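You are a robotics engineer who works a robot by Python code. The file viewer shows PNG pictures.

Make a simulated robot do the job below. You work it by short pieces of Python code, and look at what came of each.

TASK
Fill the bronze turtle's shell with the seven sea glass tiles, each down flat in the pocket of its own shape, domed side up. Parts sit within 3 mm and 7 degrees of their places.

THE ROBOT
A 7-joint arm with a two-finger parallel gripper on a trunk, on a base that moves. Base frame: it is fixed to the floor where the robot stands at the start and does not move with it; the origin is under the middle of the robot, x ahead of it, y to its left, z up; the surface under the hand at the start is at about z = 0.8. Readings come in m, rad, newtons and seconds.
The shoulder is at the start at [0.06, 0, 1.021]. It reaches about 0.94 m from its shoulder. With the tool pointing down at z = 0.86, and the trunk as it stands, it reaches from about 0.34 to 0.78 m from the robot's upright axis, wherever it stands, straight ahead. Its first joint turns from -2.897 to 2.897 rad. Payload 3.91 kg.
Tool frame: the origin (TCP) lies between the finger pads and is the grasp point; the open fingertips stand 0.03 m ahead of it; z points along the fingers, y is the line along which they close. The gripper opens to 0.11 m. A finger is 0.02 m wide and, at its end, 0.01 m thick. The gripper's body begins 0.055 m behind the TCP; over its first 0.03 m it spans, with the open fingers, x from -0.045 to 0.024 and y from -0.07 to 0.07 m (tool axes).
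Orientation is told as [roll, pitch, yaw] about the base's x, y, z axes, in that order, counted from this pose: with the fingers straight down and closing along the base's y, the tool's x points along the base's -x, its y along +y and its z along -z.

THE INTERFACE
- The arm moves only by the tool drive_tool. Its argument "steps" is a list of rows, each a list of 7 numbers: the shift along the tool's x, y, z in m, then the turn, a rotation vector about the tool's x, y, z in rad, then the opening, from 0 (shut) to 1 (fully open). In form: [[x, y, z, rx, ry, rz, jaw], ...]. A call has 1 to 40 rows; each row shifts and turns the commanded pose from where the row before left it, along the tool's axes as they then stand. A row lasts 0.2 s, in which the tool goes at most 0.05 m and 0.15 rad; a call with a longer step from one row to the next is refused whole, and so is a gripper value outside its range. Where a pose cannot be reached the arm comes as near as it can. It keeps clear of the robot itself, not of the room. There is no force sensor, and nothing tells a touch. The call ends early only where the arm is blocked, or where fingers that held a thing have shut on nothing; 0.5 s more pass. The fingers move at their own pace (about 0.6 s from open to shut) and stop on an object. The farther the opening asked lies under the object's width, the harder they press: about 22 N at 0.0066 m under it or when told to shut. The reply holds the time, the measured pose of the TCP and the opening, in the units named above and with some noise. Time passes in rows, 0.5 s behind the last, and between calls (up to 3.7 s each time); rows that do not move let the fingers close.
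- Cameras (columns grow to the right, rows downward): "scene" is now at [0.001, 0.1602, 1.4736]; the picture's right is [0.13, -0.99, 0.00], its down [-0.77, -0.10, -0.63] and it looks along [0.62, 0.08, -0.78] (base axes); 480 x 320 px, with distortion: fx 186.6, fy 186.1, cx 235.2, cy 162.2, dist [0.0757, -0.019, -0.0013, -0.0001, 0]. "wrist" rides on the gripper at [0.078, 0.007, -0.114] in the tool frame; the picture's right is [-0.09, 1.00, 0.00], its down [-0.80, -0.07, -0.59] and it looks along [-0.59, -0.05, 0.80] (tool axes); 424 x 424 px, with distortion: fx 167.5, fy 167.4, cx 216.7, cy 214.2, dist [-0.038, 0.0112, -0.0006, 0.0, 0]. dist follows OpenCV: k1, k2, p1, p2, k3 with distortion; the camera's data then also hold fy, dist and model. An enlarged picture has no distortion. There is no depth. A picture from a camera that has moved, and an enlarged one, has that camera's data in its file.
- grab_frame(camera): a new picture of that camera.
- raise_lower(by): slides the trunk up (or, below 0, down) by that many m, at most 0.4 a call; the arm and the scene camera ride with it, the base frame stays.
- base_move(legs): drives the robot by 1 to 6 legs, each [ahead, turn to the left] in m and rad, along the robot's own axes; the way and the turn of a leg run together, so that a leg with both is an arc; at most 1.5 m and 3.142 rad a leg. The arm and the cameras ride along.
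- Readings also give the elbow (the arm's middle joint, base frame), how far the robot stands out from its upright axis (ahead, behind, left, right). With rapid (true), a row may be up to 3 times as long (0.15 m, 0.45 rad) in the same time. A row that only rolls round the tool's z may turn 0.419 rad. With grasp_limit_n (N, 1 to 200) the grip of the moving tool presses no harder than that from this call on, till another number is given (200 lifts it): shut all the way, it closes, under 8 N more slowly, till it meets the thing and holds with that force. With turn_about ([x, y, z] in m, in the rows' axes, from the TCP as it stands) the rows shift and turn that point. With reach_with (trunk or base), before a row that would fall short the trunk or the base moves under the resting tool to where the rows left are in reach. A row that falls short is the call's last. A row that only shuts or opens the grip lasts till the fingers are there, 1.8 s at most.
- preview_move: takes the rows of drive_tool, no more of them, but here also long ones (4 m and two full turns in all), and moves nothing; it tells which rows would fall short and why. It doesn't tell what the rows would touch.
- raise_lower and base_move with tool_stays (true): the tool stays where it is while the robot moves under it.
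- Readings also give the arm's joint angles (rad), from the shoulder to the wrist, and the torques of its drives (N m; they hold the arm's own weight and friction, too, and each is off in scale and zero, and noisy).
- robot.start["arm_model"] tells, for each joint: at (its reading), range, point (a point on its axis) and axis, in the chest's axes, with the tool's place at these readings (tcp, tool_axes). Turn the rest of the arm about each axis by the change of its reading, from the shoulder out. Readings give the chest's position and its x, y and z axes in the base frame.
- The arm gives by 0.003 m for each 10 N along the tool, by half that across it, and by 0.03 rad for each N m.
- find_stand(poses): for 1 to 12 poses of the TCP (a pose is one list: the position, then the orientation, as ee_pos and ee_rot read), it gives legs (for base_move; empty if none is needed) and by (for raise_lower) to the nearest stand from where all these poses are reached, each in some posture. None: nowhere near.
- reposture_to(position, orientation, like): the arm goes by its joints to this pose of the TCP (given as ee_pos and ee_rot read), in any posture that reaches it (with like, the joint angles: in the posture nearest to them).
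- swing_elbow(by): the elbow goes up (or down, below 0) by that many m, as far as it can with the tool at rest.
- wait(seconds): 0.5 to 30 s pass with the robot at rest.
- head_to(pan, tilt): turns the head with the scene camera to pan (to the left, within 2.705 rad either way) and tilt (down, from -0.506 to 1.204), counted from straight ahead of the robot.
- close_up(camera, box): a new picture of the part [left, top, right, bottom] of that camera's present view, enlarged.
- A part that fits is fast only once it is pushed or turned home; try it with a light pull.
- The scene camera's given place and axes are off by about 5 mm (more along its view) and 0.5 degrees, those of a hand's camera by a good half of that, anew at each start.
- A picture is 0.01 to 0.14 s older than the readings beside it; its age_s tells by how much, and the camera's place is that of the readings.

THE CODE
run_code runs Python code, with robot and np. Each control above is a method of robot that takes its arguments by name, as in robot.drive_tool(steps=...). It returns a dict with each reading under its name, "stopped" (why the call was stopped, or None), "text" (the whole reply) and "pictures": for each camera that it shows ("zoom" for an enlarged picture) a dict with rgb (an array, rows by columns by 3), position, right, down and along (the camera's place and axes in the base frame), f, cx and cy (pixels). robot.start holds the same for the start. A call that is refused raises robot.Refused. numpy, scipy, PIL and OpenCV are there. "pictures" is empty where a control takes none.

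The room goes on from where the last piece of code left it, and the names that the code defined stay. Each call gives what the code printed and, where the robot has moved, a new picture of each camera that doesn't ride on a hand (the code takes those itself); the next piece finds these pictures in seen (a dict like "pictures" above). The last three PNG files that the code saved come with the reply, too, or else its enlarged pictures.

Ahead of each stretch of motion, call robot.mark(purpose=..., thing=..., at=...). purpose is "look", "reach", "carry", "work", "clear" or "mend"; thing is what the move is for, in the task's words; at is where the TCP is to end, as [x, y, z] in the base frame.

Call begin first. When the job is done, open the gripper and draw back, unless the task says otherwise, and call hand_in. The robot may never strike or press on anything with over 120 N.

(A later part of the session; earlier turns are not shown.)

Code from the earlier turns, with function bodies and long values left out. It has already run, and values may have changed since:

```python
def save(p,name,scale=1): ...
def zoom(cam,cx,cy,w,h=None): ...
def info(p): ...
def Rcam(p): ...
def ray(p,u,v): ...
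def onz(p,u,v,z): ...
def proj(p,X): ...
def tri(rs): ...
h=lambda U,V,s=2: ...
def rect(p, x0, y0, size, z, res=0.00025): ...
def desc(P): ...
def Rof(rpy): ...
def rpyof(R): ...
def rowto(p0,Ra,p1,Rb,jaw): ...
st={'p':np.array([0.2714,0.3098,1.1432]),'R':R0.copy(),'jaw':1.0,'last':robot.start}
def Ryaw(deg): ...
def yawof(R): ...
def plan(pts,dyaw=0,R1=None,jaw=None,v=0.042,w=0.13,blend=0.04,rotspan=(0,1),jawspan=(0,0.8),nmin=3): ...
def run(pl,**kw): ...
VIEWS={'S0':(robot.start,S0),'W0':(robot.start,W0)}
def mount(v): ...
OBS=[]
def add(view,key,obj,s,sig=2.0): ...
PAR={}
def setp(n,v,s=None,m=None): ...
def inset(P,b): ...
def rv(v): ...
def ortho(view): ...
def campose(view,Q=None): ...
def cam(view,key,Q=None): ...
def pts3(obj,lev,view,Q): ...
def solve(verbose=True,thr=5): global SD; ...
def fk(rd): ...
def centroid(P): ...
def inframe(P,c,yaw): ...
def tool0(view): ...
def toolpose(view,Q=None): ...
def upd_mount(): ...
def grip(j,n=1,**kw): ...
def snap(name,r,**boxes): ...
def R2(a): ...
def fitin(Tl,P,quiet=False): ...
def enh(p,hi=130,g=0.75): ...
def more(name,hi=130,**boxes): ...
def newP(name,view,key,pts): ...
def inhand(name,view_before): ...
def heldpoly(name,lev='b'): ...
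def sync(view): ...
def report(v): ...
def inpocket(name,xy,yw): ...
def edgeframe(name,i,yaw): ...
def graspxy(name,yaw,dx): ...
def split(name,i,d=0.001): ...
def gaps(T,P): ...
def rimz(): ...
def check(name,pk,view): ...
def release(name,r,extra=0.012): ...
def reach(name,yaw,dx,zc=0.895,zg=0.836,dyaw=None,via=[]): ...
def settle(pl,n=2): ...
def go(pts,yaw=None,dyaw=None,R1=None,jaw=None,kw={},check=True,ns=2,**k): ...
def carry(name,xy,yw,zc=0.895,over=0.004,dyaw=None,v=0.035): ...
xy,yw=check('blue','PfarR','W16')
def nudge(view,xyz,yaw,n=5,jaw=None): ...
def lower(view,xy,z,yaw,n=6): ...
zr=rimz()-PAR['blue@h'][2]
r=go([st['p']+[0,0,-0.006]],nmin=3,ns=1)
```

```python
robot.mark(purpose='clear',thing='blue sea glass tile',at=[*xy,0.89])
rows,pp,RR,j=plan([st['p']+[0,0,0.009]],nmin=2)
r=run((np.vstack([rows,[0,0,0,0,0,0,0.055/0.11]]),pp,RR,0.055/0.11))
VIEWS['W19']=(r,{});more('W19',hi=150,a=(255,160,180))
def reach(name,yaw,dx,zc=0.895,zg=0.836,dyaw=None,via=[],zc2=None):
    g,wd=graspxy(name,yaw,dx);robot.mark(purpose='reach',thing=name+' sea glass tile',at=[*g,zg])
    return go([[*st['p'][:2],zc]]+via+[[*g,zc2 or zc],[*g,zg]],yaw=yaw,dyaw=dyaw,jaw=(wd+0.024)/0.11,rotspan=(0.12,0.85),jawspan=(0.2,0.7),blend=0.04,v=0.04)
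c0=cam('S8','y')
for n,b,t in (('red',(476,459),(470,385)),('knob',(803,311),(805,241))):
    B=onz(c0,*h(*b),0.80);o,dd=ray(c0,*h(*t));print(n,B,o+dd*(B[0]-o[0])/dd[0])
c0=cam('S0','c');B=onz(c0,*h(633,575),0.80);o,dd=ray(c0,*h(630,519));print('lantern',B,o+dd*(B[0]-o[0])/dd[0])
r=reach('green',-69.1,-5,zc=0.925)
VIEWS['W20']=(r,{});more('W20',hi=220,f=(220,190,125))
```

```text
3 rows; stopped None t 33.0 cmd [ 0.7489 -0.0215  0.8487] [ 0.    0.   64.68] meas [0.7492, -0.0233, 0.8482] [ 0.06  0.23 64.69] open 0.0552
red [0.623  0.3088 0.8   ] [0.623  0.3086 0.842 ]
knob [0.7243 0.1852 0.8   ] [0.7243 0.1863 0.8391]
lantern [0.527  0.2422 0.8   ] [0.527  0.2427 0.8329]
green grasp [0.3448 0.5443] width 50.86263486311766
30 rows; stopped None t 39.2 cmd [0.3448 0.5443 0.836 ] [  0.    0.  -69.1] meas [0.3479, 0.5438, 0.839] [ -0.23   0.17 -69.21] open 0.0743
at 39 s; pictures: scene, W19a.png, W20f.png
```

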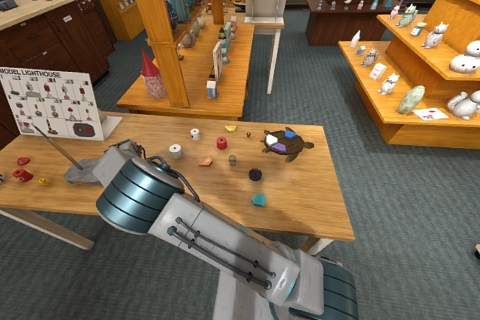

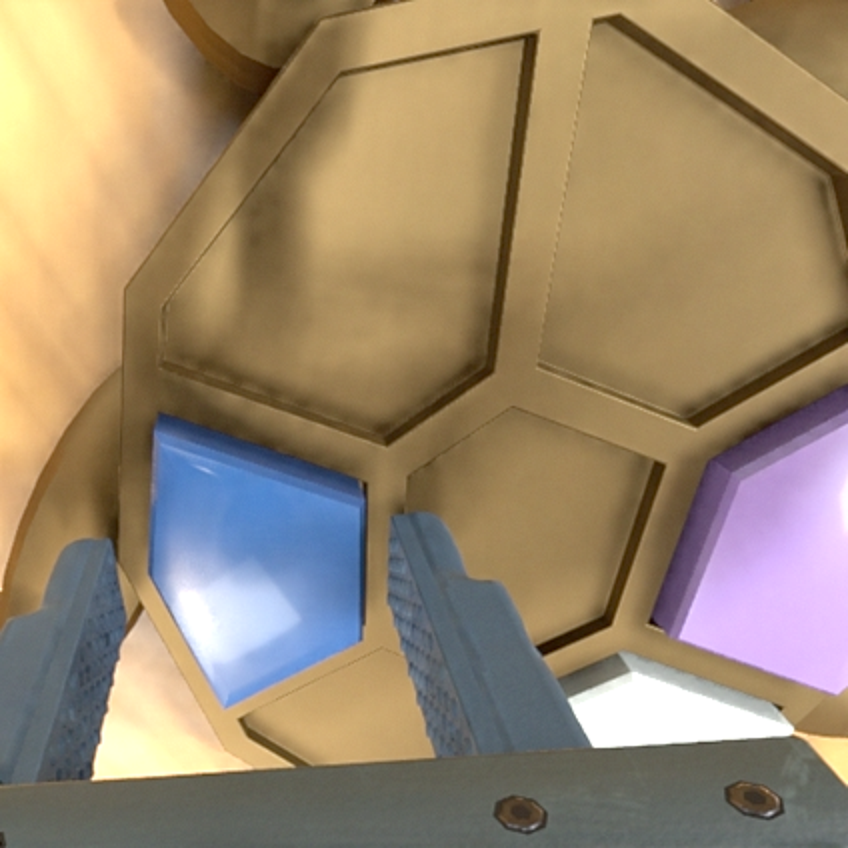

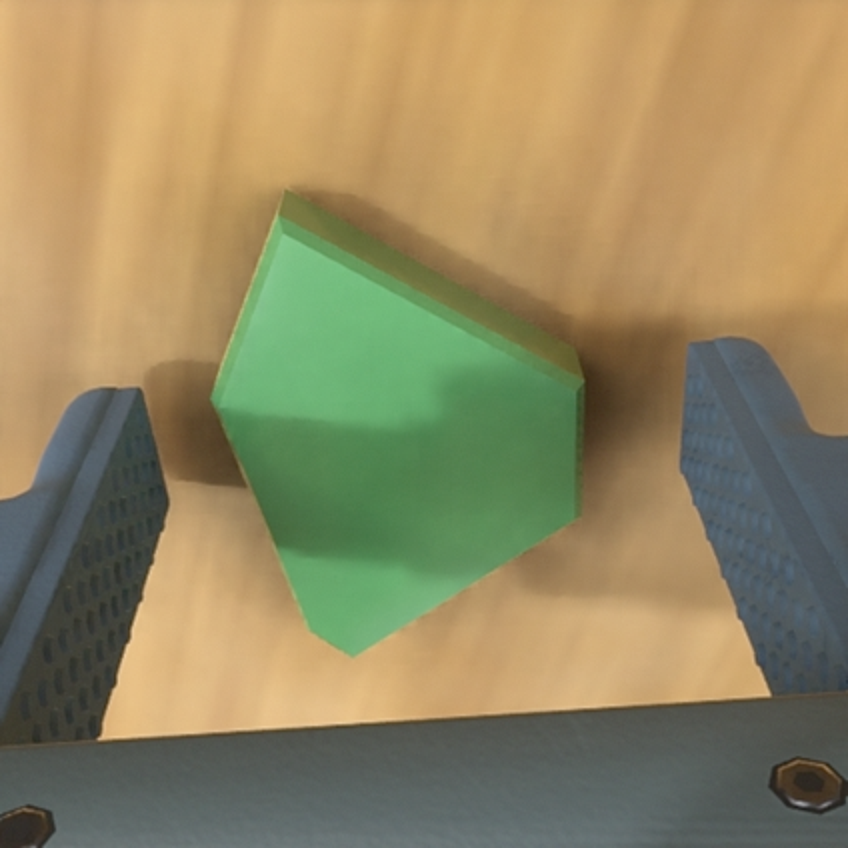

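```python
print(r['text'])
OBS[:]=[o for o in OBS if not(o[2]=='green' and o[3]==3)]
split('green',3,0.008)
add('W20','f','green','1b 286 188;1m 280 215;1t 284 232;0b 575 347;0m 585 381;0t 576 392;5m 580 516;4t 353 657;3t 310 631;2m 211 402;2t 220 409')
add('W20','f','F','0f 140 388;1f 170 502;2f 689 343;3f 679 467')
VIEWS['S20']=(r,{});more('S20',hi=230,t=(285,143,52))
solve(False,thr=7);p,R=report('W20');print(inframe(PAR['green'],p[:2],yawof(R)).round(1));edgeframe('green',5,-69)
fitin(inframe(PAR['green'],p[:2],yawof(R))/1000,PAR['Phead'])
```

```text
time: 39.2
ee_pos: [0.3479, 0.5438, 0.839]
ee_rot: [-0.004, 0.003, -1.208]
opening: 0.0743
joint angles: [-1.408, 0.956, -0.555, 1.361, 0.55, 0.979, 1.941]
joint torques: [0.17, -20.76, -4.11, -6.52, 0.06, -0.04, 0.06]
elbow: [0.1342, 0.3208, 1.2142]
joints allow a turn about the tool's z of: [1.222, -5.934]
trunk travel left (down, up): [-0.466, 0.144]
robot x, y, heading: [-0.0037, -0.0017, -0.002]
stands out: [0.408, 0.25, 0.644, 0.258]
chest position: [0.0008, -0.0002, 1.0208]
chest axes: [[1.0, -0.0001, -0.0001], [0.0001, 1.0, -0.0004], [0.0001, 0.0004, 1.0]]
head pan, tilt: [0.127, 0.894]
rms px 1.12
W20 pose [0.3475 0.5434 0.8395] [ -0.152    0.1632 -69.134 ] e [ 0.      0.0001 -0.0001 -0.     -0.     -0.    ] fk [0.3482 0.5431 0.84  ] read [0.3479, 0.5438, 0.839]
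[[ -6.3  23.5]
 [-32.5 -14.8]
 [ -7.5 -28.2]
 [ 33.3 -20.9]
 [ 40.1 -13.7]
 [ 15.8  23. ]]
green yaw -70.3 [0.3451 0.5381] [[-11.0, 27.4], [-36.4, -11.4], [-11.2, -24.3], [29.4, -16.2], [36.2, -8.8], [11.2, 27.4]]
fit rms 0.17 (next 5.54) shift 1 xy [ 0.7015 -0.0583] yaw 7.57 clear 0.95 [[0.8, 0.9], [0.9, 1.3], [0.8, 0.6], [1.1, 1.1], [0.9, 0.8], [1.0, 1.1]]
at 39 s; pictures: S20t.png
```

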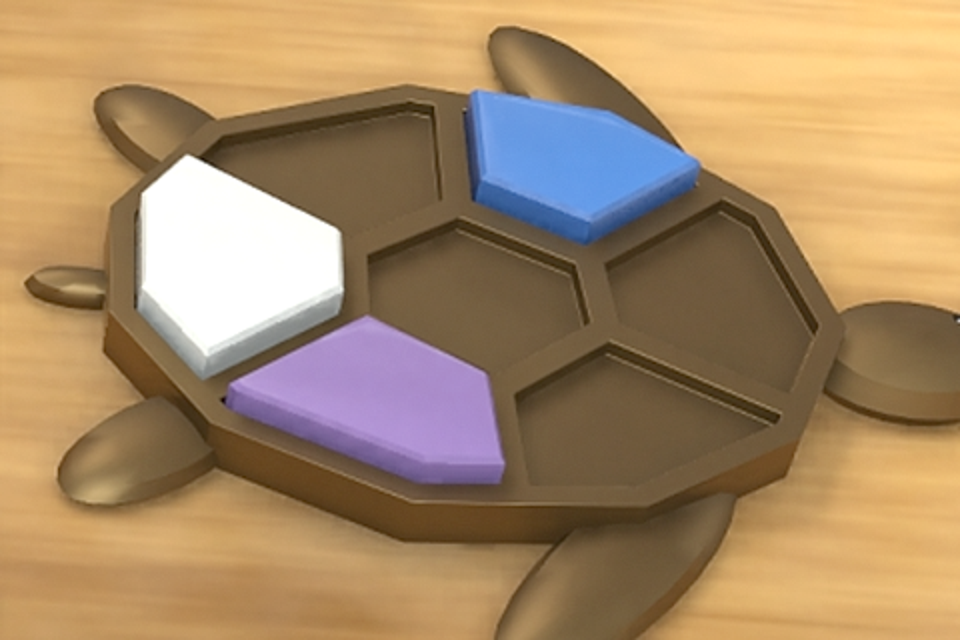

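```python
dv=R2(-69.1)@[0.0005,-0.0015]
r=go([st['p']+[*dv,-0.002]],dyaw=-1.1,jaw=0.062/0.11,nmin=2,ns=1,jawspan=(0,1))
print(fk(r))
if 0.8338<r['ee_pos'][2]<0.8378:
    r=grip(0)
    VIEWS['W21']=(r,{});more('W21',hi=220,f=(220,190,125))
```

```text
3 rows; stopped None t 39.9 cmd [0.3436 0.5432 0.834 ] [  0.    0.  -70.2] meas [0.3465, 0.5425, 0.8368] [ -0.11   0.11 -70.13] open 0.0623
(array([0.3468, 0.5421, 0.8375]), array([ -0.1431,   0.0394, -70.0997]))
1 rows; stopped None t 40.9 cmd [0.3436 0.5432 0.834 ] [  0.    0.  -70.2] meas [0.3461, 0.5429, 0.8374] [ -0.29   0.   -70.13] open 0.051
at 41 s; pictures: scene, W21f.png
```

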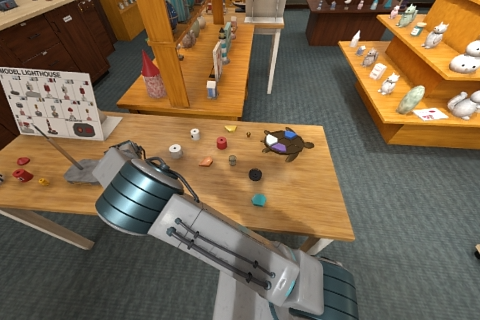

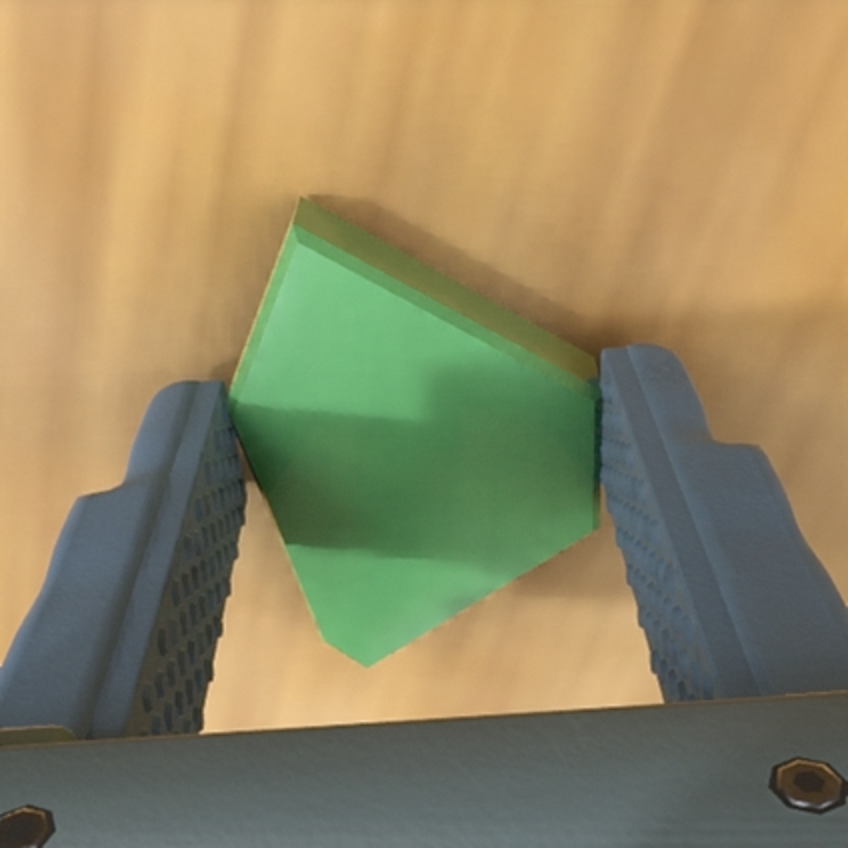

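```python
upd_mount();inhand('green','W21')
add('W21','f','green@h','1b 301 196;1m 295 224;1t 299 242;0b 594 357;0m 604 392;0t 595 403;5m 598 527;4t 369 667;3t 325 642;2m 228 412')
solve(False,thr=7);p,R=report('W21');print(PAR['green@h'])
xy,yw,_=fitin(heldpoly('green')[:,:2],PAR['Phead'])
sync('W21')
r=carry('green',xy,yw,zc=0.92,over=0.006,v=0.04)
VIEWS['W22']=(r,{});more('W22',hi=150,a=(255,160,180))
```

```text
rms px 1.11
W21 pose [0.3458 0.543  0.8375] [ -0.2625   0.0331 -70.08  ] e [ 0.  0. -0.  0. -0. -0.] fk [0.3465 0.5429 0.8374] read [0.3461, 0.5429, 0.8374]
[ 0.0079 -0.0027 -0.0364  0.0065  0.0018  1.2107]
fit rms 0.19 (next 5.56) shift 1 xy [ 0.7011 -0.0608] yaw 7.33 clear 0.94 [[0.9, 0.9], [0.8, 1.3], [0.9, 0.6], [1.0, 1.2], [0.9, 0.8], [1.0, 1.1]]
25 rows; stopped None t 46.0 cmd [ 0.7011 -0.0608  0.8573] [0.   0.   7.33] meas [0.6987, -0.0601, 0.8567] [ 0.29 -0.57  6.88] open 0.051
at 46 s; pictures: scene, W22a.png
```

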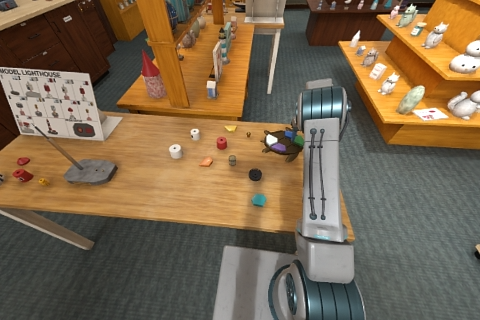

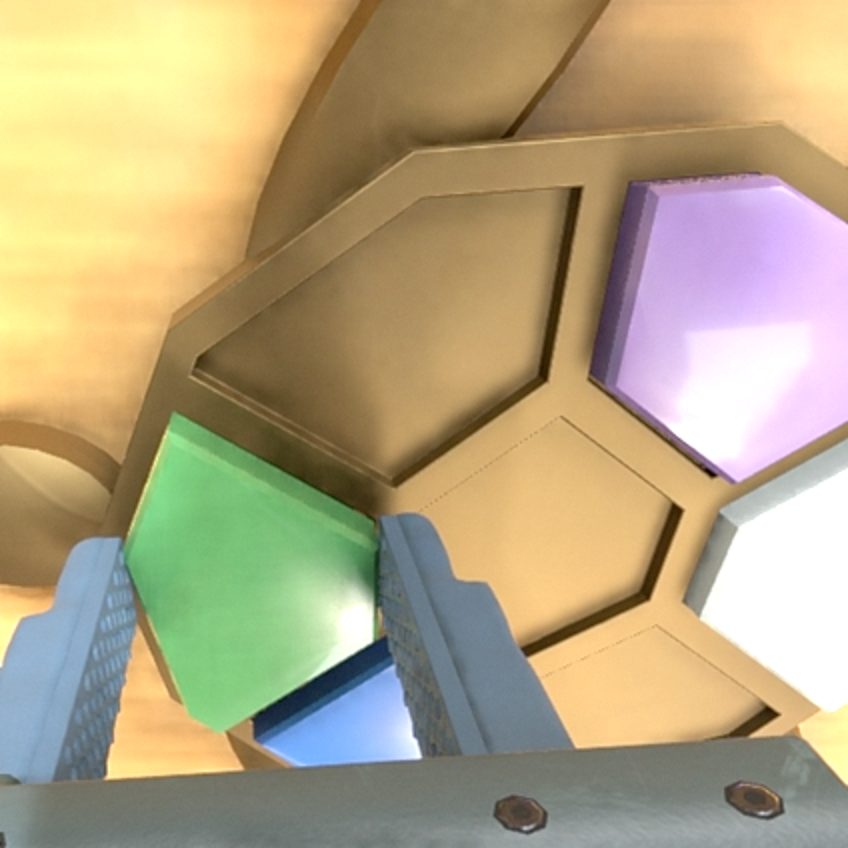

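```python
add('W22','a','PnearR','0r 395 487;1r 550 382;2r 584 185;3r 420 197;4r 195 358;5r 190 376')
add('W22','a','Pcentre','3r 562 416;2r 685 510;1r 650 600');add('W22','a','PfarL','0r 657 625;5r 781 714')
add('W22','a','Pout','2r 780 123;3r 414 152;4r 169 329');add('W22','a','PnearL','5r 588 377')
add('W22','a','green@h','1b 174 411;1m 171 424;5m 376 637;4t 220 733;3t 190 716;2m 123 560;0m 380 544')
xy,yw=check('green','Phead','W22')
```

```text
rms px 1.13
fit rms 0.19 (next 5.56) shift 1 xy [ 0.7012 -0.0607] yaw 7.36 clear 0.94 [[0.9, 0.9], [0.8, 1.3], [0.8, 0.6], [1.0, 1.2], [0.9, 0.8], [1.0, 1.1]]
W22 pose [ 0.6981 -0.0617  0.8569] [ 0.2065 -0.5212  6.9027] e [-0.0003 -0.0001  0.0001  0.0001  0.      0.0001] fk [ 0.6988 -0.0623  0.857 ] read [0.6987, -0.0601, 0.8567]
bottom over rim [0.0059 0.0054 0.0054 0.0058 0.0059 0.0061] offset mm [-3.1731 -0.9942] yaw -0.4579456449184587 held [ 0.0078 -0.0027 -0.0364  0.0055  0.0015  1.2101]
at 46 s; pictures: none, as the robot has not moved
```

```python
def align(view,name,xy,yw,over=0.0015,n=4,lev=0.7):
    p,R=toolpose(view);sync(view);e=rpyof(R)
    return go([[*xy,rimz()-PAR[name+'@h'][2]+over]],dyaw=0,R1=Rof([e[0]*(1-lev),e[1]*(1-lev),np.radians(yw)]),nmin=n,v=0.012,ns=1)
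r=align('W22','green',xy,yw,0.002)
VIEWS['W23']=(r,{});more('W23',hi=150,a=(255,160,180))
```

```text
5 rows; stopped None t 47.1 cmd [ 0.7012 -0.0607  0.8533] [ 0.06 -0.16  7.36] meas [0.7026, -0.0614, 0.8528] [0.06 0.06 7.45] open 0.051
at 47 s; pictures: scene, W23a.png
```

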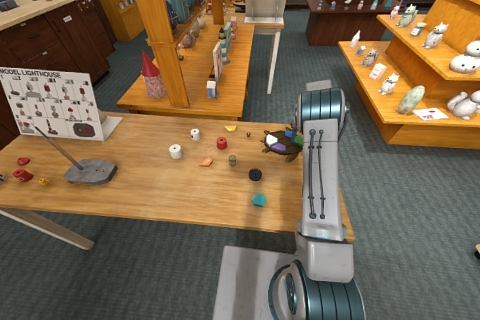

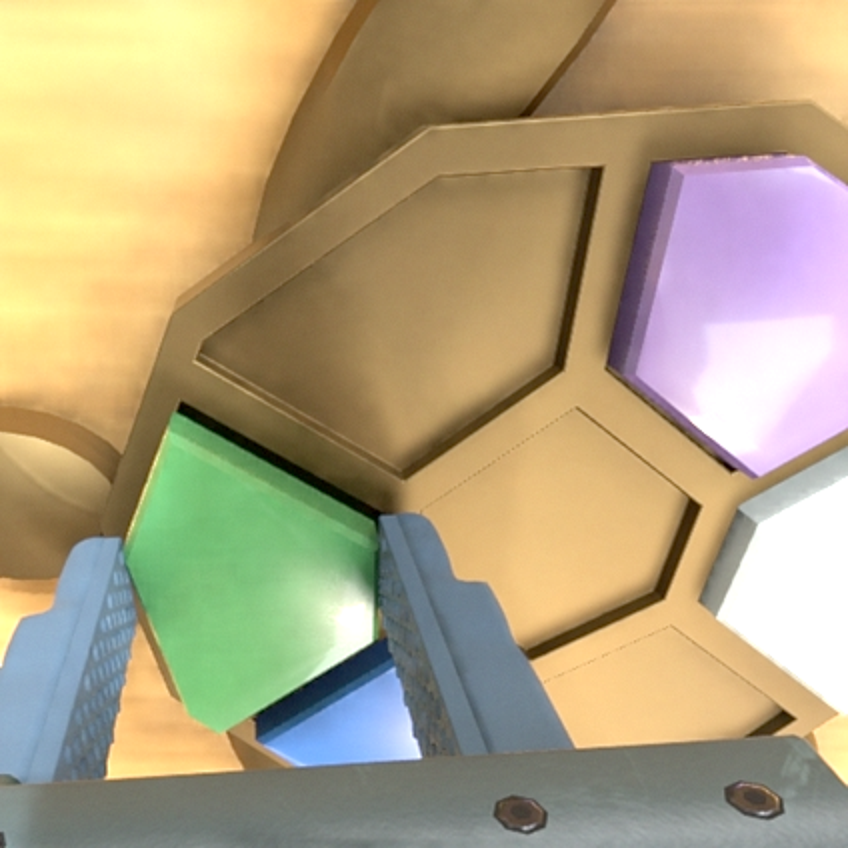

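```python
add('W23','a','PnearR','0r 405 479;1r 566 371;2r 604 166;3r 436 175;4r 201 342;5r 194 360')
add('W23','a','Pcentre','3r 577 407;2r 702 504;1r 666 599');add('W23','a','PfarL','0r 671 626;5r 797 718')
add('W23','a','Pout','2r 809 101;3r 429 127;4r 174 312');add('W23','a','PnearL','5r 606 366');add('W23','a','Phead','2r 180 402')
xy,yw=check('green','Phead','W23')
```

```text
rms px 1.14
fit rms 0.19 (next 5.55) shift 1 xy [ 0.7013 -0.0607] yaw 7.40 clear 0.93 [[0.9, 0.8], [0.8, 1.3], [0.8, 0.6], [1.0, 1.2], [0.9, 0.8], [1.0, 1.1]]
W23 pose [ 0.702  -0.0622  0.8531] [0.0131 0.0516 7.3878] e [-0.     -0.0001  0.0005  0.0002 -0.     -0.    ] fk [ 0.7023 -0.0623  0.8528] read [0.7026, -0.0614, 0.8528]
bottom over rim [0.002  0.0019 0.0017 0.0017 0.0017 0.002 ] offset mm [ 0.7574 -1.4967] yaw -0.008402893520232269 held [ 0.0078 -0.0027 -0.0364  0.0056  0.0015  1.2101]
at 47 s; pictures: none, as the robot has not moved
```

```python
zr=rimz()-PAR['green@h'][2];print('seat z',zr-0.0034)
r=lower('W23',xy+[0.0002,-0.0003],zr-0.0045,yw);print(r['joint torques'],VIEWS['W23'][0]['joint torques'])
VIEWS['W24']=(r,{});more('W24',hi=150,a=(255,160,180))
```

```text
seat z 0.8478338549119492
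7 rows; stopped None t 48.6 cmd [ 0.7007 -0.0595  0.8469] [ 0.06 -0.16  7.37] meas [0.7017, -0.0596, 0.8493] [ 0.06 -0.06  7.45] open 0.051
[0.4, -20.14, -2.09, -5.26, -0.02, 0.54, 0.02] [-0.31, -21.29, -2.25, -6.0, 0.15, 0.01, 0.06]
at 49 s; pictures: scene, W24a.png
```

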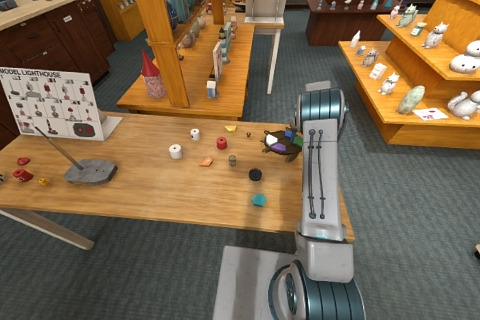

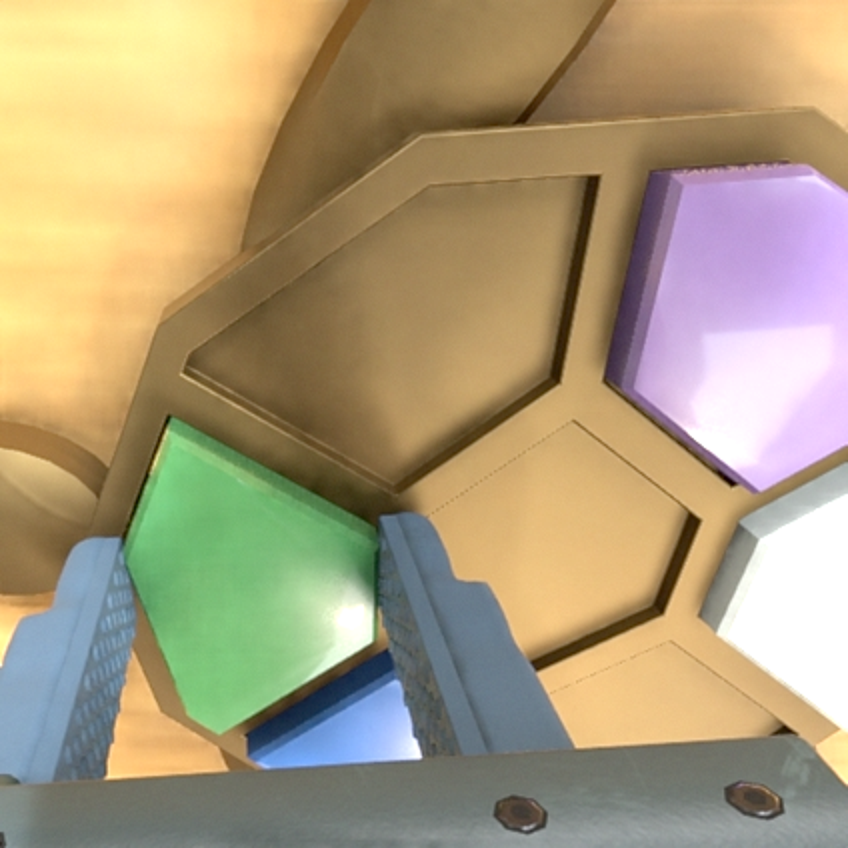

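```python
add('W24','a','PnearR','0r 396 494;1r 561 384;2r 601 174;3r 428 185;4r 188 355;5r 181 374')
add('W24','a','Pcentre','3r 572 420;2r 701 518;1r 664 615');add('W24','a','PfarL','0r 669 641')
add('W24','a','Pout','2r 812 108;3r 421 135;4r 160 324');add('W24','a','PnearL','5r 602 379');add('W24','a','Phead','2r 167 415')
xy,yw=check('green','Phead','W24')
robot.mark(purpose='clear',thing='green sea glass tile',at=[*xy,0.89])
r=grip(0.063/0.11)
VIEWS['W25']=(r,{});more('W25',hi=150,a=(255,160,180))
VIEWS['S25']=(r,{});more('S25',hi=230,t=(285,143,52))
```

```text
rms px 1.13
fit rms 0.19 (next 5.55) shift 1 xy [ 0.7013 -0.0607] yaw 7.43 clear 0.92 [[0.9, 0.8], [0.8, 1.3], [0.8, 0.6], [1.0, 1.2], [0.8, 0.8], [1.0, 1.1]]
W24 pose [ 0.7009 -0.0601  0.8482] [ 0.0212 -0.0447  7.3892] e [-0.0002  0.0003 -0.      0.0001  0.     -0.0001] fk [ 0.7009 -0.061   0.8474] read [0.7017, -0.0596, 0.8493]
bottom over rim [-0.0028 -0.0031 -0.0031 -0.0031 -0.0031 -0.0029] offset mm [-0.4099  0.6145] yaw -0.035839282255637706 held [ 0.0078 -0.0027 -0.0364  0.0056  0.0015  1.2101]
1 rows; stopped None t 49.2 cmd [ 0.7007 -0.0595  0.8469] [ 0.06 -0.16  7.37] meas [0.6998, -0.059, 0.8461] [-0.06  0.06  7.22] open 0.0627
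at 49 s; pictures: scene, W25a.png, S25t.png
```

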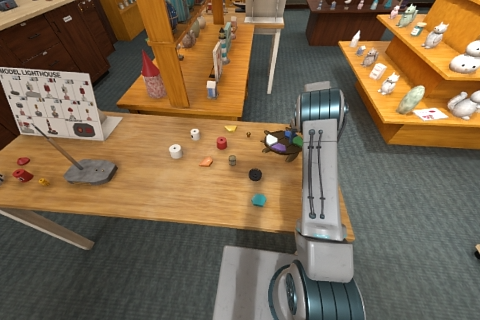

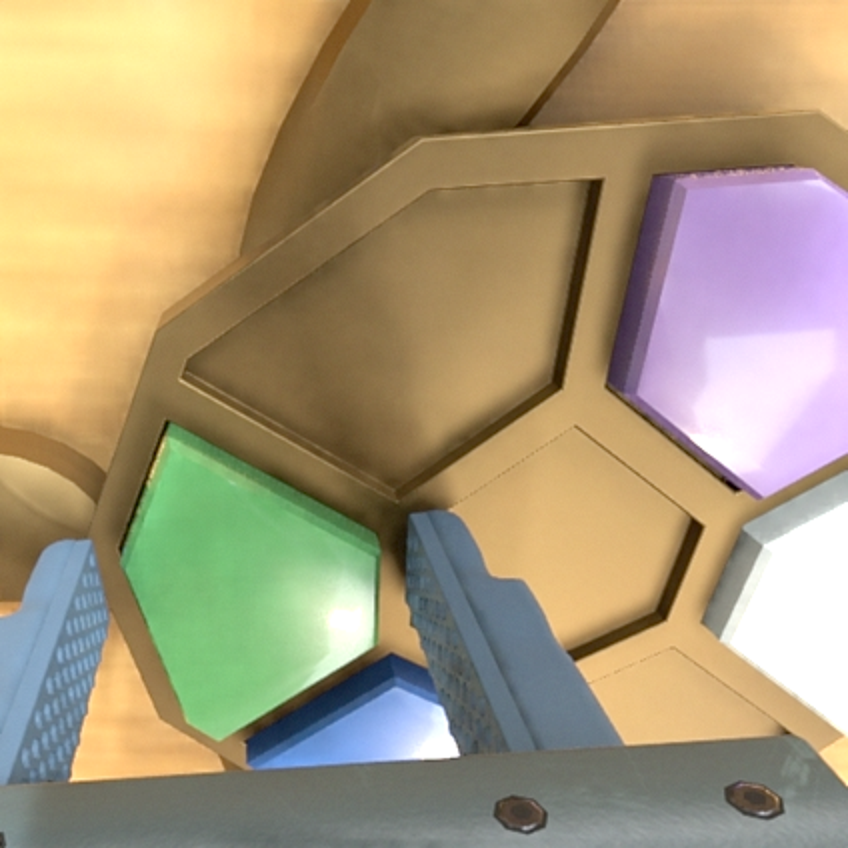

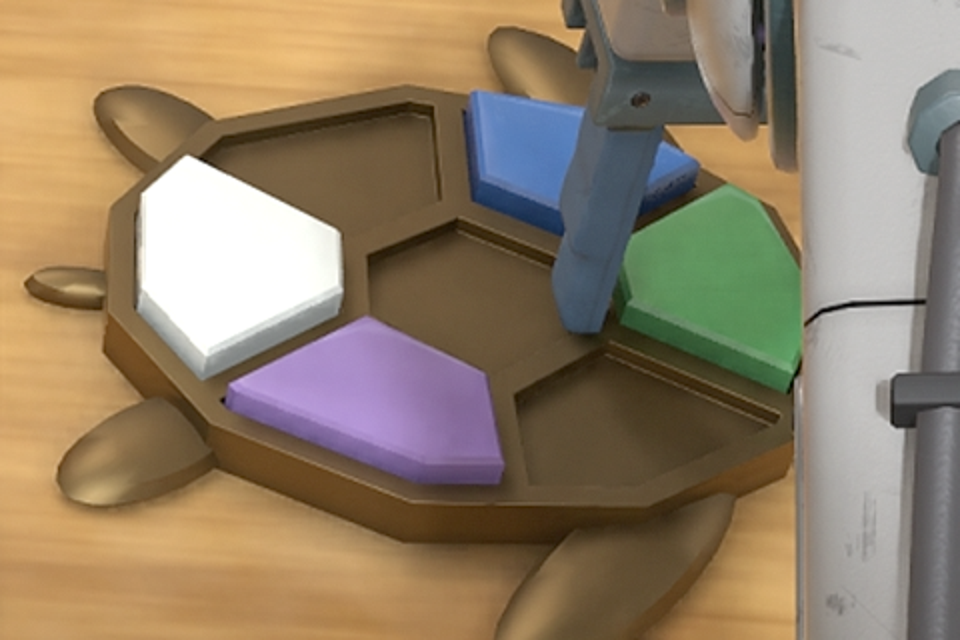

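```python
upd_mount();p,R=toolpose('W25');print(p,np.degrees(rpyof(R)));st['R']=Rof(np.radians([0,0,7.3]));st['p']=(st['p']+p)/2
r=reach('orange',-22.8,0,zc=0.915)
VIEWS['W26']=(r,{});more('W26',hi=255,f=(220,190,125))
```

```text
[ 0.7002 -0.0599  0.846 ] [0.0156 0.0317 7.3398]
orange grasp [0.5284 0.3619] width 41.896147043368394
19 rows; stopped None t 53.3 cmd [0.5284 0.3619 0.836 ] [  0.    0.  -22.8] meas [0.5279, 0.3603, 0.8358] [  0.06   0.11 -22.69] open 0.0659
at 53 s; pictures: scene, W26f.png
```

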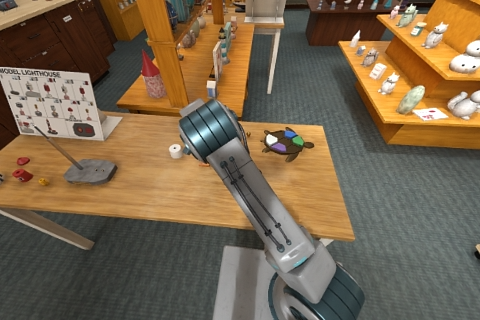

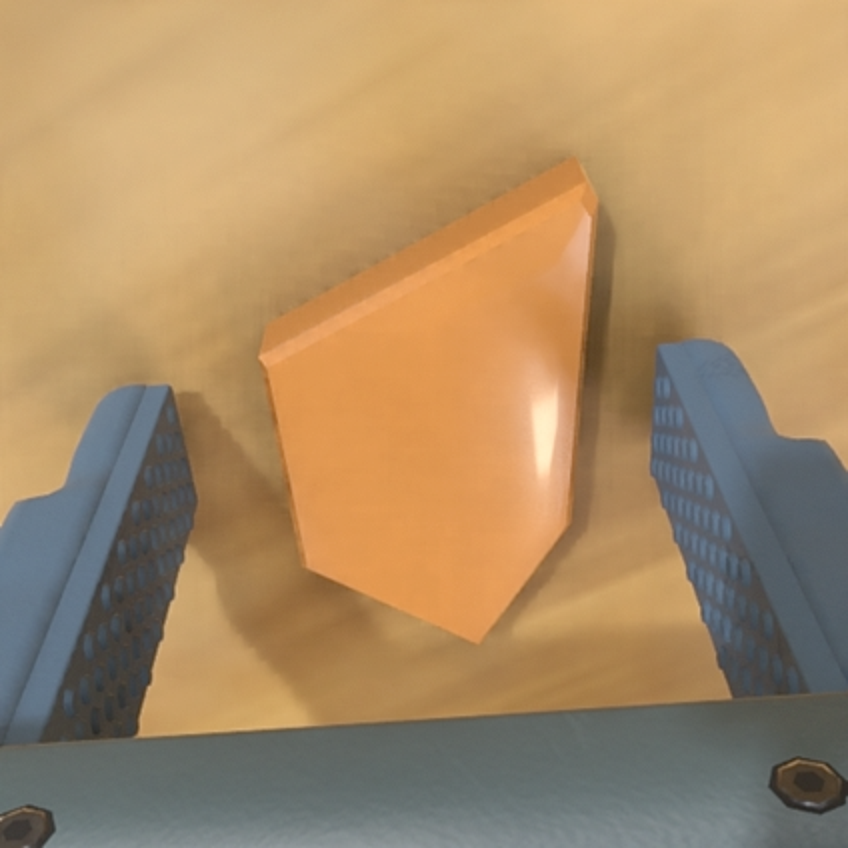

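```python
P=PAR['orange'];e=P[4]-P[0];setp('orange',np.vstack([P,P[0]+e/np.linalg.norm(e)*0.003]),0.03)
add('W26','f','orange','0b 575 155;0m 586 181;0t 578 202;5m 599 201;1b 268 322;1m 258 357;1t 267 365;2m 302 566;2t 309 569;3t 480 644;4m 571 521')
r=grip(0)
VIEWS['W27']=(r,{});more('W27',hi=255,f=(220,190,125))
```

```text
1 rows; stopped None t 54.2 cmd [0.5284 0.3619 0.836 ] [  0.    0.  -22.8] meas [0.528, 0.3606, 0.8358] [  0.06   0.11 -22.69] open 0.0414
at 54 s; pictures: scene, W27f.png
```

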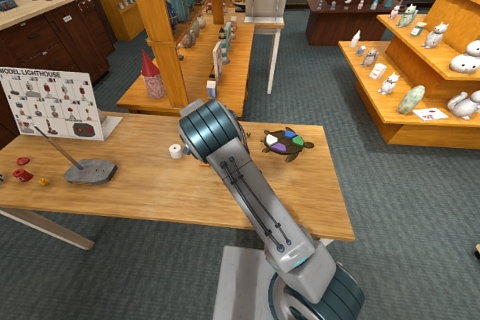

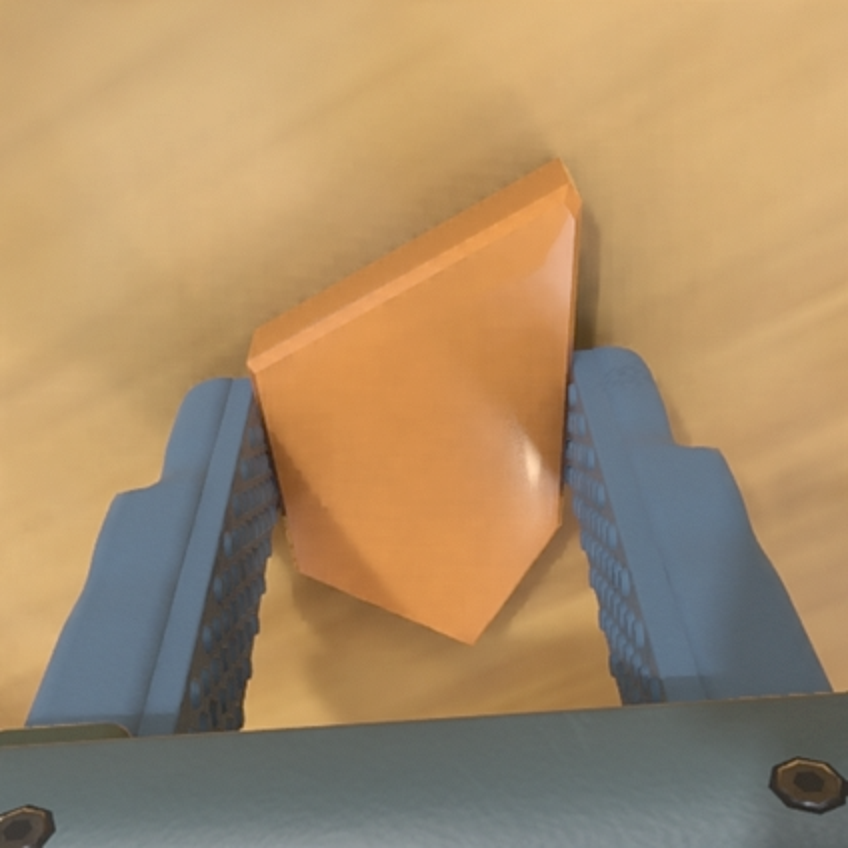

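```python
upd_mount();solve(False,thr=7);inhand('orange','W27')
add('W27','f','orange@h','0b 558 158;0m 569 183;0t 562 204;5m 582 202;1b 256 330;1m 247 366;1t 256 374;2m 293 571;3t 471 646;4m 560 523')
solve(False,thr=7);p,R=report('W27');print(PAR['orange@h'])
xy,yw,_=fitin(heldpoly('orange')[:,:2],PAR['PnearR'])
st['p']=(st['p']+2*p)/3
r=carry('orange',xy,yw,zc=0.915,over=0.005,v=0.04)
VIEWS['W28']=(r,{});more('W28',hi=170,a=(205,165,160))
```

```text
rms px 1.15
rms px 1.15
W27 pose [0.5272 0.361  0.8363] [  0.1112   0.0826 -22.7475] e [ 0.  0. -0. -0. -0.  0.] fk [0.5268 0.3613 0.8366] read [0.528, 0.3606, 0.8358]
[-0.0016  0.0046 -0.0351 -0.0008 -0.0028  0.4122]
fit rms 0.13 (next 7.97) shift 5 xy [ 0.6577 -0.0341] yaw 128.14 clear 0.92 [[1.0, 0.9], [1.0, 0.7], [0.9, 1.1], [0.7, 1.0], [1.0, 0.8], [1.0, 1.1]]
32 rows; stopped None t 60.8 cmd [ 0.6577 -0.0341  0.8549] [  0.     0.   128.14] meas [0.6601, -0.0329, 0.8547] [  0.23  -0.11 128.  ] open 0.0414
at 61 s; pictures: scene, W28a.png
```

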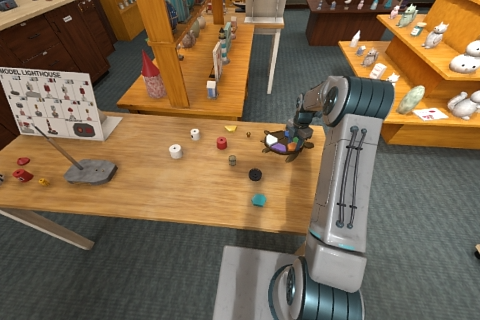

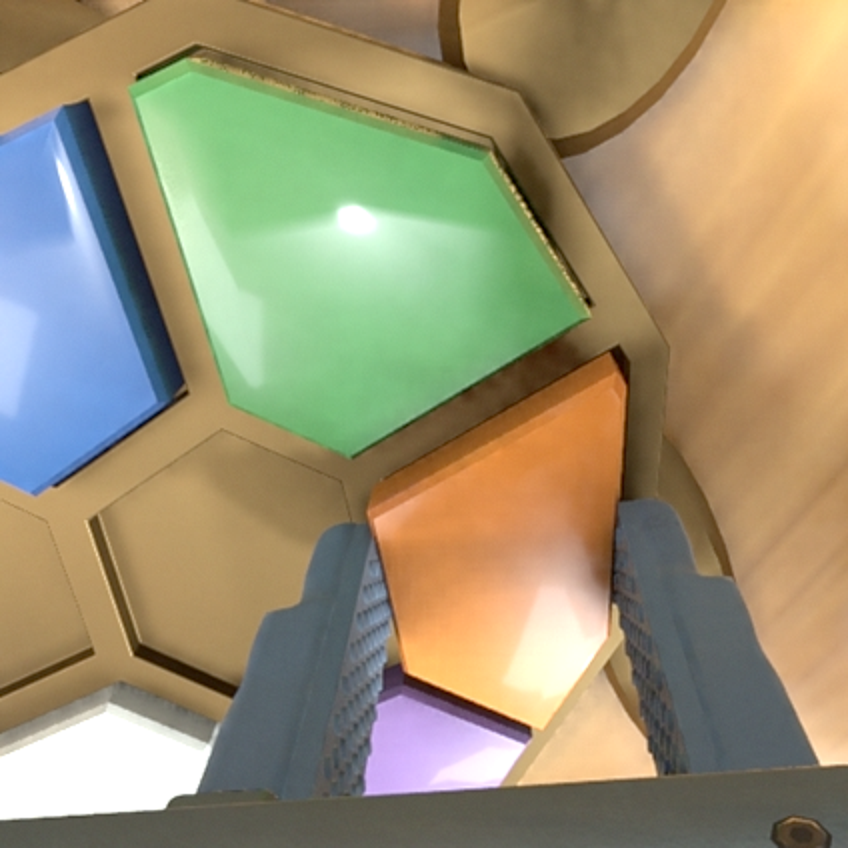

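```python
add('W28','a','Pcentre','4r 342 481;5r 222 430;0r 85 521;1r 132 656');add('W28','a','PfarL','1r 47 523;0r 95 656')
add('W28','a','Phead','2r 595 305;3r 492 138;4r 195 42;5r 134 73');add('W28','a','PfarR','1r 188 393')
add('W28','a','Pout','4r 668 346');add('W28','a','PnearR','5r 619 343')
add('W28','a','orange@h','0b 609 351;1b 374 485;1m 367 514;3t 541 731;4m 611 636;5m 628 386')
xy,yw=check('orange','PnearR','W28')
r=align('W28','orange',xy,yw,0.002,lev=0.3)
VIEWS['W29']=(r,{});more('W29',hi=170,a=(205,165,160))
```

```text
rms px 1.16
fit rms 0.13 (next 7.98) shift 5 xy [ 0.6576 -0.0339] yaw 128.15 clear 0.90 [[0.9, 0.9], [1.0, 0.7], [0.9, 1.0], [0.7, 1.0], [1.0, 0.7], [0.9, 1.1]]
W28 pose [ 0.6601 -0.0334  0.8548] [  0.2421  -0.1195 127.959 ] e [-0.     -0.0008 -0.0003 -0.0001  0.0001 -0.0002] fk [ 0.6607 -0.0333  0.8554] read [0.6601, -0.0329, 0.8547]
bottom over rim [0.005  0.0049 0.0051 0.0052 0.0052 0.0051] offset mm [2.4896 0.44  ] yaw -0.18969878915770266 held [-0.0017  0.0046 -0.0349  0.0004 -0.0018  0.4125]
5 rows; stopped None t 61.9 cmd [ 0.6576 -0.0339  0.8517] [  0.17  -0.08 128.15] meas [0.6558, -0.0357, 0.8527] [  0.29  -0.17 128.51] open 0.0414
at 62 s; pictures: scene, W29a.png
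```

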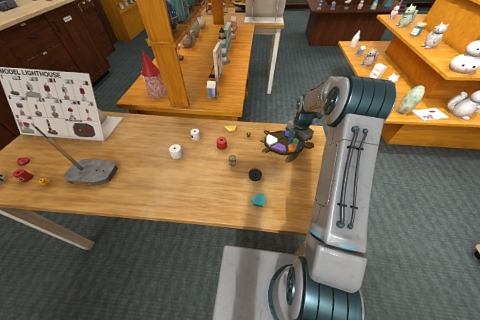

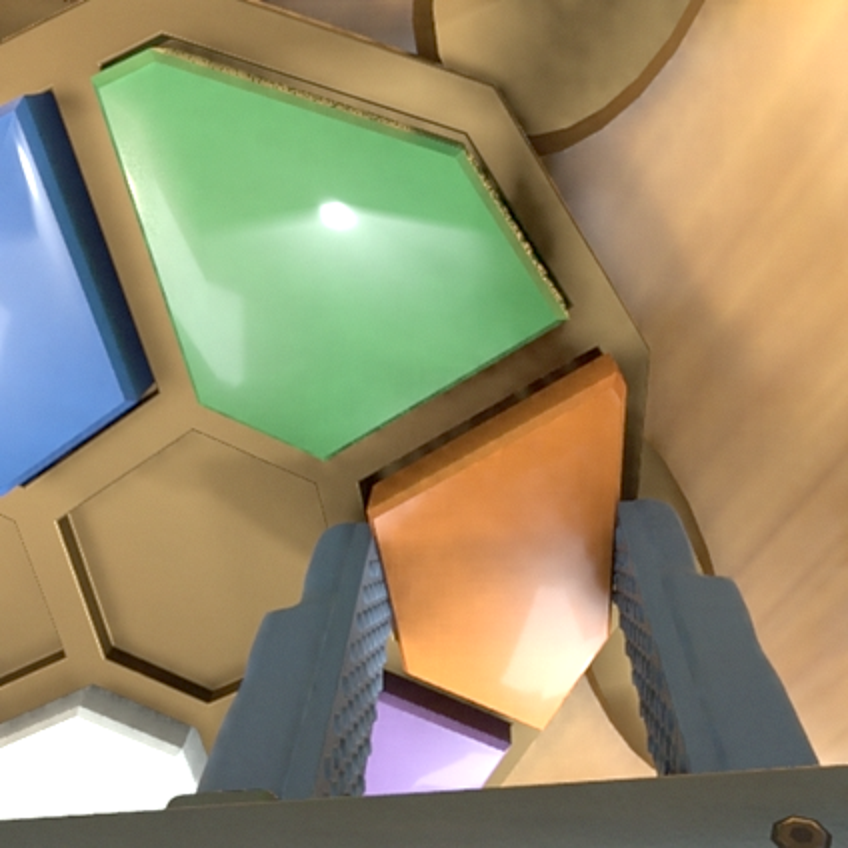

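```python
add('W29','a','Pcentre','4r 316 483;5r 193 429;0r 54 522;1r 103 659;2r 209 704');add('W29','a','PfarL','0r 66 658')
add('W29','a','Phead','2r 573 304;3r 466 133;4r 161 33;5r 99 64');add('W29','a','PfarR','1r 159 391')
add('W29','a','Pout','4r 649 347');add('W29','a','PnearR','5r 597 345;0r 359 481')
xy,yw=check('orange','PnearR','W29');print(r['joint torques'],VIEWS['W28'][0]['joint torques'])
```

```text
resid ('W0', 'a', 'purple', 't') 0 [-6.8  0.2]
rms px 1.16
fit rms 0.13 (next 7.99) shift 5 xy [ 0.6576 -0.0338] yaw 128.15 clear 0.88 [[0.9, 0.8], [1.0, 0.7], [0.9, 1.0], [0.7, 1.0], [1.0, 0.7], [0.9, 1.1]]
W29 pose [ 0.656  -0.0351  0.8519] [  0.2551  -0.1073 128.4737] e [ 0.0002 -0.0005 -0.0003 -0.0001  0.0001 -0.0003] fk [ 0.6563 -0.0342  0.8517] read [0.6558, -0.0357, 0.8527]
bottom over rim [0.002  0.0019 0.002  0.0022 0.0022 0.0021] offset mm [-1.54   -1.3025] yaw 0.32144357862199513 held [-0.0017  0.0046 -0.0349  0.0005 -0.0018  0.4125]
[0.34, -20.75, 0.63, -7.12, 0.03, 0.04, 0.06] [0.48, -20.73, 0.68, -7.29, 0.03, 0.0, 0.02]
at 62 s; pictures: none, as the robot has not moved
```

```python
zr=rimz()-PAR['orange@h'][2];print('seat z',zr-0.0034)
p,R=toolpose('W29')
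r=lower('W29',p[:2]+0.65*(xy-p[:2]),zr-0.0043,yw+0.15,n=7);print(r['joint torques'])
VIEWS['W30']=(r,{});more('W30',hi=170,a=(205,165,160))
```

```text
seat z 0.8464237710583924
8 rows; stopped None t 63.8 cmd [ 0.6586 -0.033   0.8454] [  0.17  -0.08 127.98] meas [0.6566, -0.0328, 0.8463] [  0.29  -0.06 128.51] open 0.0414
[0.11, -19.63, 0.15, -6.0, -0.07, -0.17, 0.07]
at 64 s; pictures: scene, W30a.png
```

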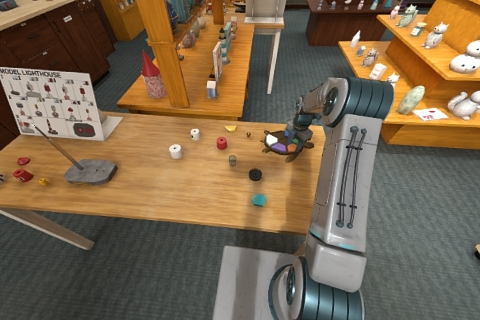

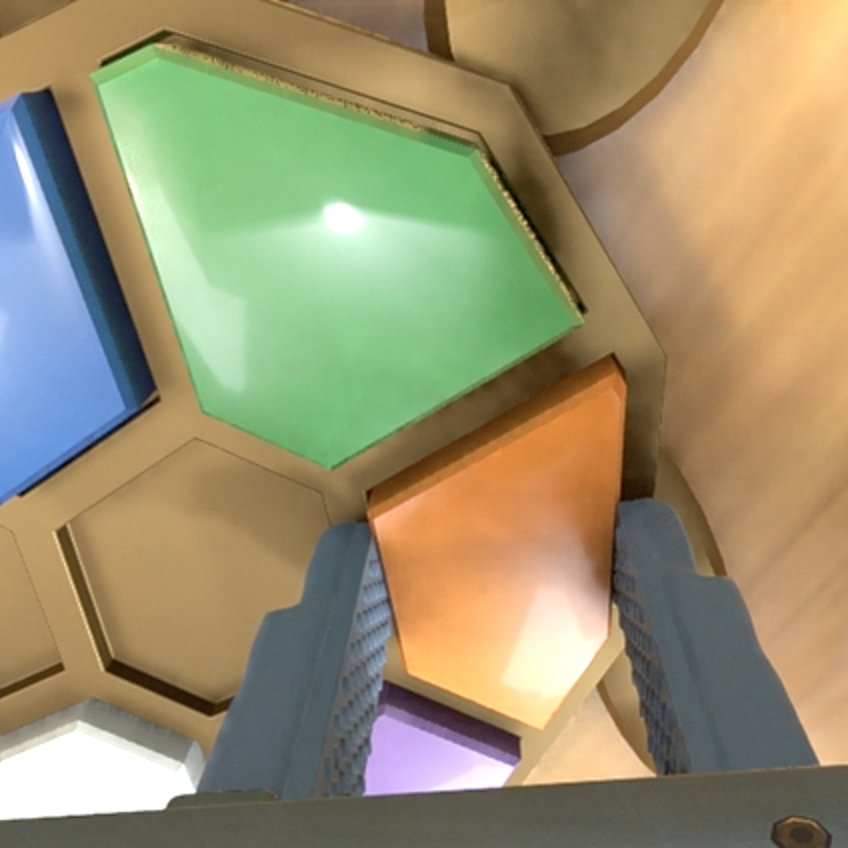

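```python
robot.mark(purpose='clear',thing='orange sea glass tile',at=[*xy,0.91])
r=grip(0.053/0.11)
VIEWS['W31']=(r,{});more('W31',hi=170,a=(205,165,160))
L=cam('W0','leg');L2=cam('S0','leg')
print('leg foot',onz(L,*h(420,485),0),onz(L,*h(438,545),0))
# leg's near-left vertical edge from both cameras
def vplane(p,a,b):
    o,d1=ray(p,*h(*a));_,d2=ray(p,*h(*b));n=np.cross(d1+d2,[0,0,1]);n/=np.linalg.norm(n);return n[:2],n@o
A=[vplane(L,(420,485),(420,485)),vplane(L2,(783,167),(783,167))]
print('leg edge',np.linalg.solve([a[0] for a in A],[a[1] for a in A]))
print('leg near face top', [onz(L,*h(0,614),z) for z in (0.4,0.5)])
for z in (0.2,0.25): print('base',z,onz(L,*h(770,410),z),onz(L,*h(215,465),z),onz(L,*h(800,370),z),onz(L,*h(178,440),z))
X=tri([ray(L,*h(520,195)),ray(L2,*h(78,232))])[0];print('plate',X,onz(L2,*h(90,220),X[2]),onz(L2,*h(580,286),X[2]),onz(L2,*h(62,245),X[2]))
print('table edge',onz(L2,*h(10,78),0.785),onz(L2,*h(930,176),0.785),onz(L,*h(840,519),0.785),onz(L,*h(10,621),0.785))
print(r['text'])
```

```text
1 rows; stopped None t 64.4 cmd [ 0.6586 -0.033   0.8454] [  0.17  -0.08 127.98] meas [0.6569, -0.0329, 0.8458] [  0.17  -0.06 128.51] open 0.0526
leg foot [ 0.2878 -0.1443  0.    ] [ 0.3349 -0.1437  0.    ]
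leg edge [ 0.288  -0.1456]
leg near face top [array([ 0.3038, -0.2867,  0.4   ]), array([ 0.291 , -0.2165,  0.5   ])]
base 0.2 [0.2494 0.1942 0.2   ] [ 0.2474 -0.2168  0.2   ] [0.2278 0.2192 0.2   ] [ 0.2299 -0.2368  0.2   ]
base 0.25 [0.2468 0.1999 0.25  ] [ 0.2449 -0.1916  0.25  ] [0.2262 0.2237 0.25  ] [ 0.2283 -0.2107  0.25  ]
plate [0.1645 0.2146 0.8556] [0.1692 0.2109 0.8556] [0.1685 0.0089 0.8556] [0.158  0.2209 0.8556]
table edge [0.2495 0.2663 0.785 ] [ 0.2568 -0.1759  0.785 ] [0.2513 0.2792 0.785 ] [ 0.2571 -0.0141  0.785 ]
time: 64.4
ee_pos: [0.6569, -0.0329, 0.8458]
ee_rot: [0.003, -0.001, 2.243]
opening: 0.0526
joint angles: [0.136, 0.84, 0.126, 1.436, -0.124, 0.874, -2.213]
joint torques: [1.09, -19.98, 0.53, -5.71, 0.0, 0.1, 0.0]
elbow: [0.3673, -0.0403, 1.2472]
joints allow a turn about the tool's z of: [5.934, -1.396]
trunk travel left (down, up): [-0.466, 0.144]
robot x, y, heading: [-0.0037, -0.0017, -0.002]
stands out: [0.723, 0.25, 0.258, 0.258]
chest position: [0.0006, 0.0003, 1.0211]
chest axes: [[1.0, 0.0, 0.0], [0.0, 1.0, -0.0001], [0.0, 0.0001, 1.0]]
head pan, tilt: [0.127, 0.894]
at 64 s; pictures: scene, W31a.png
```

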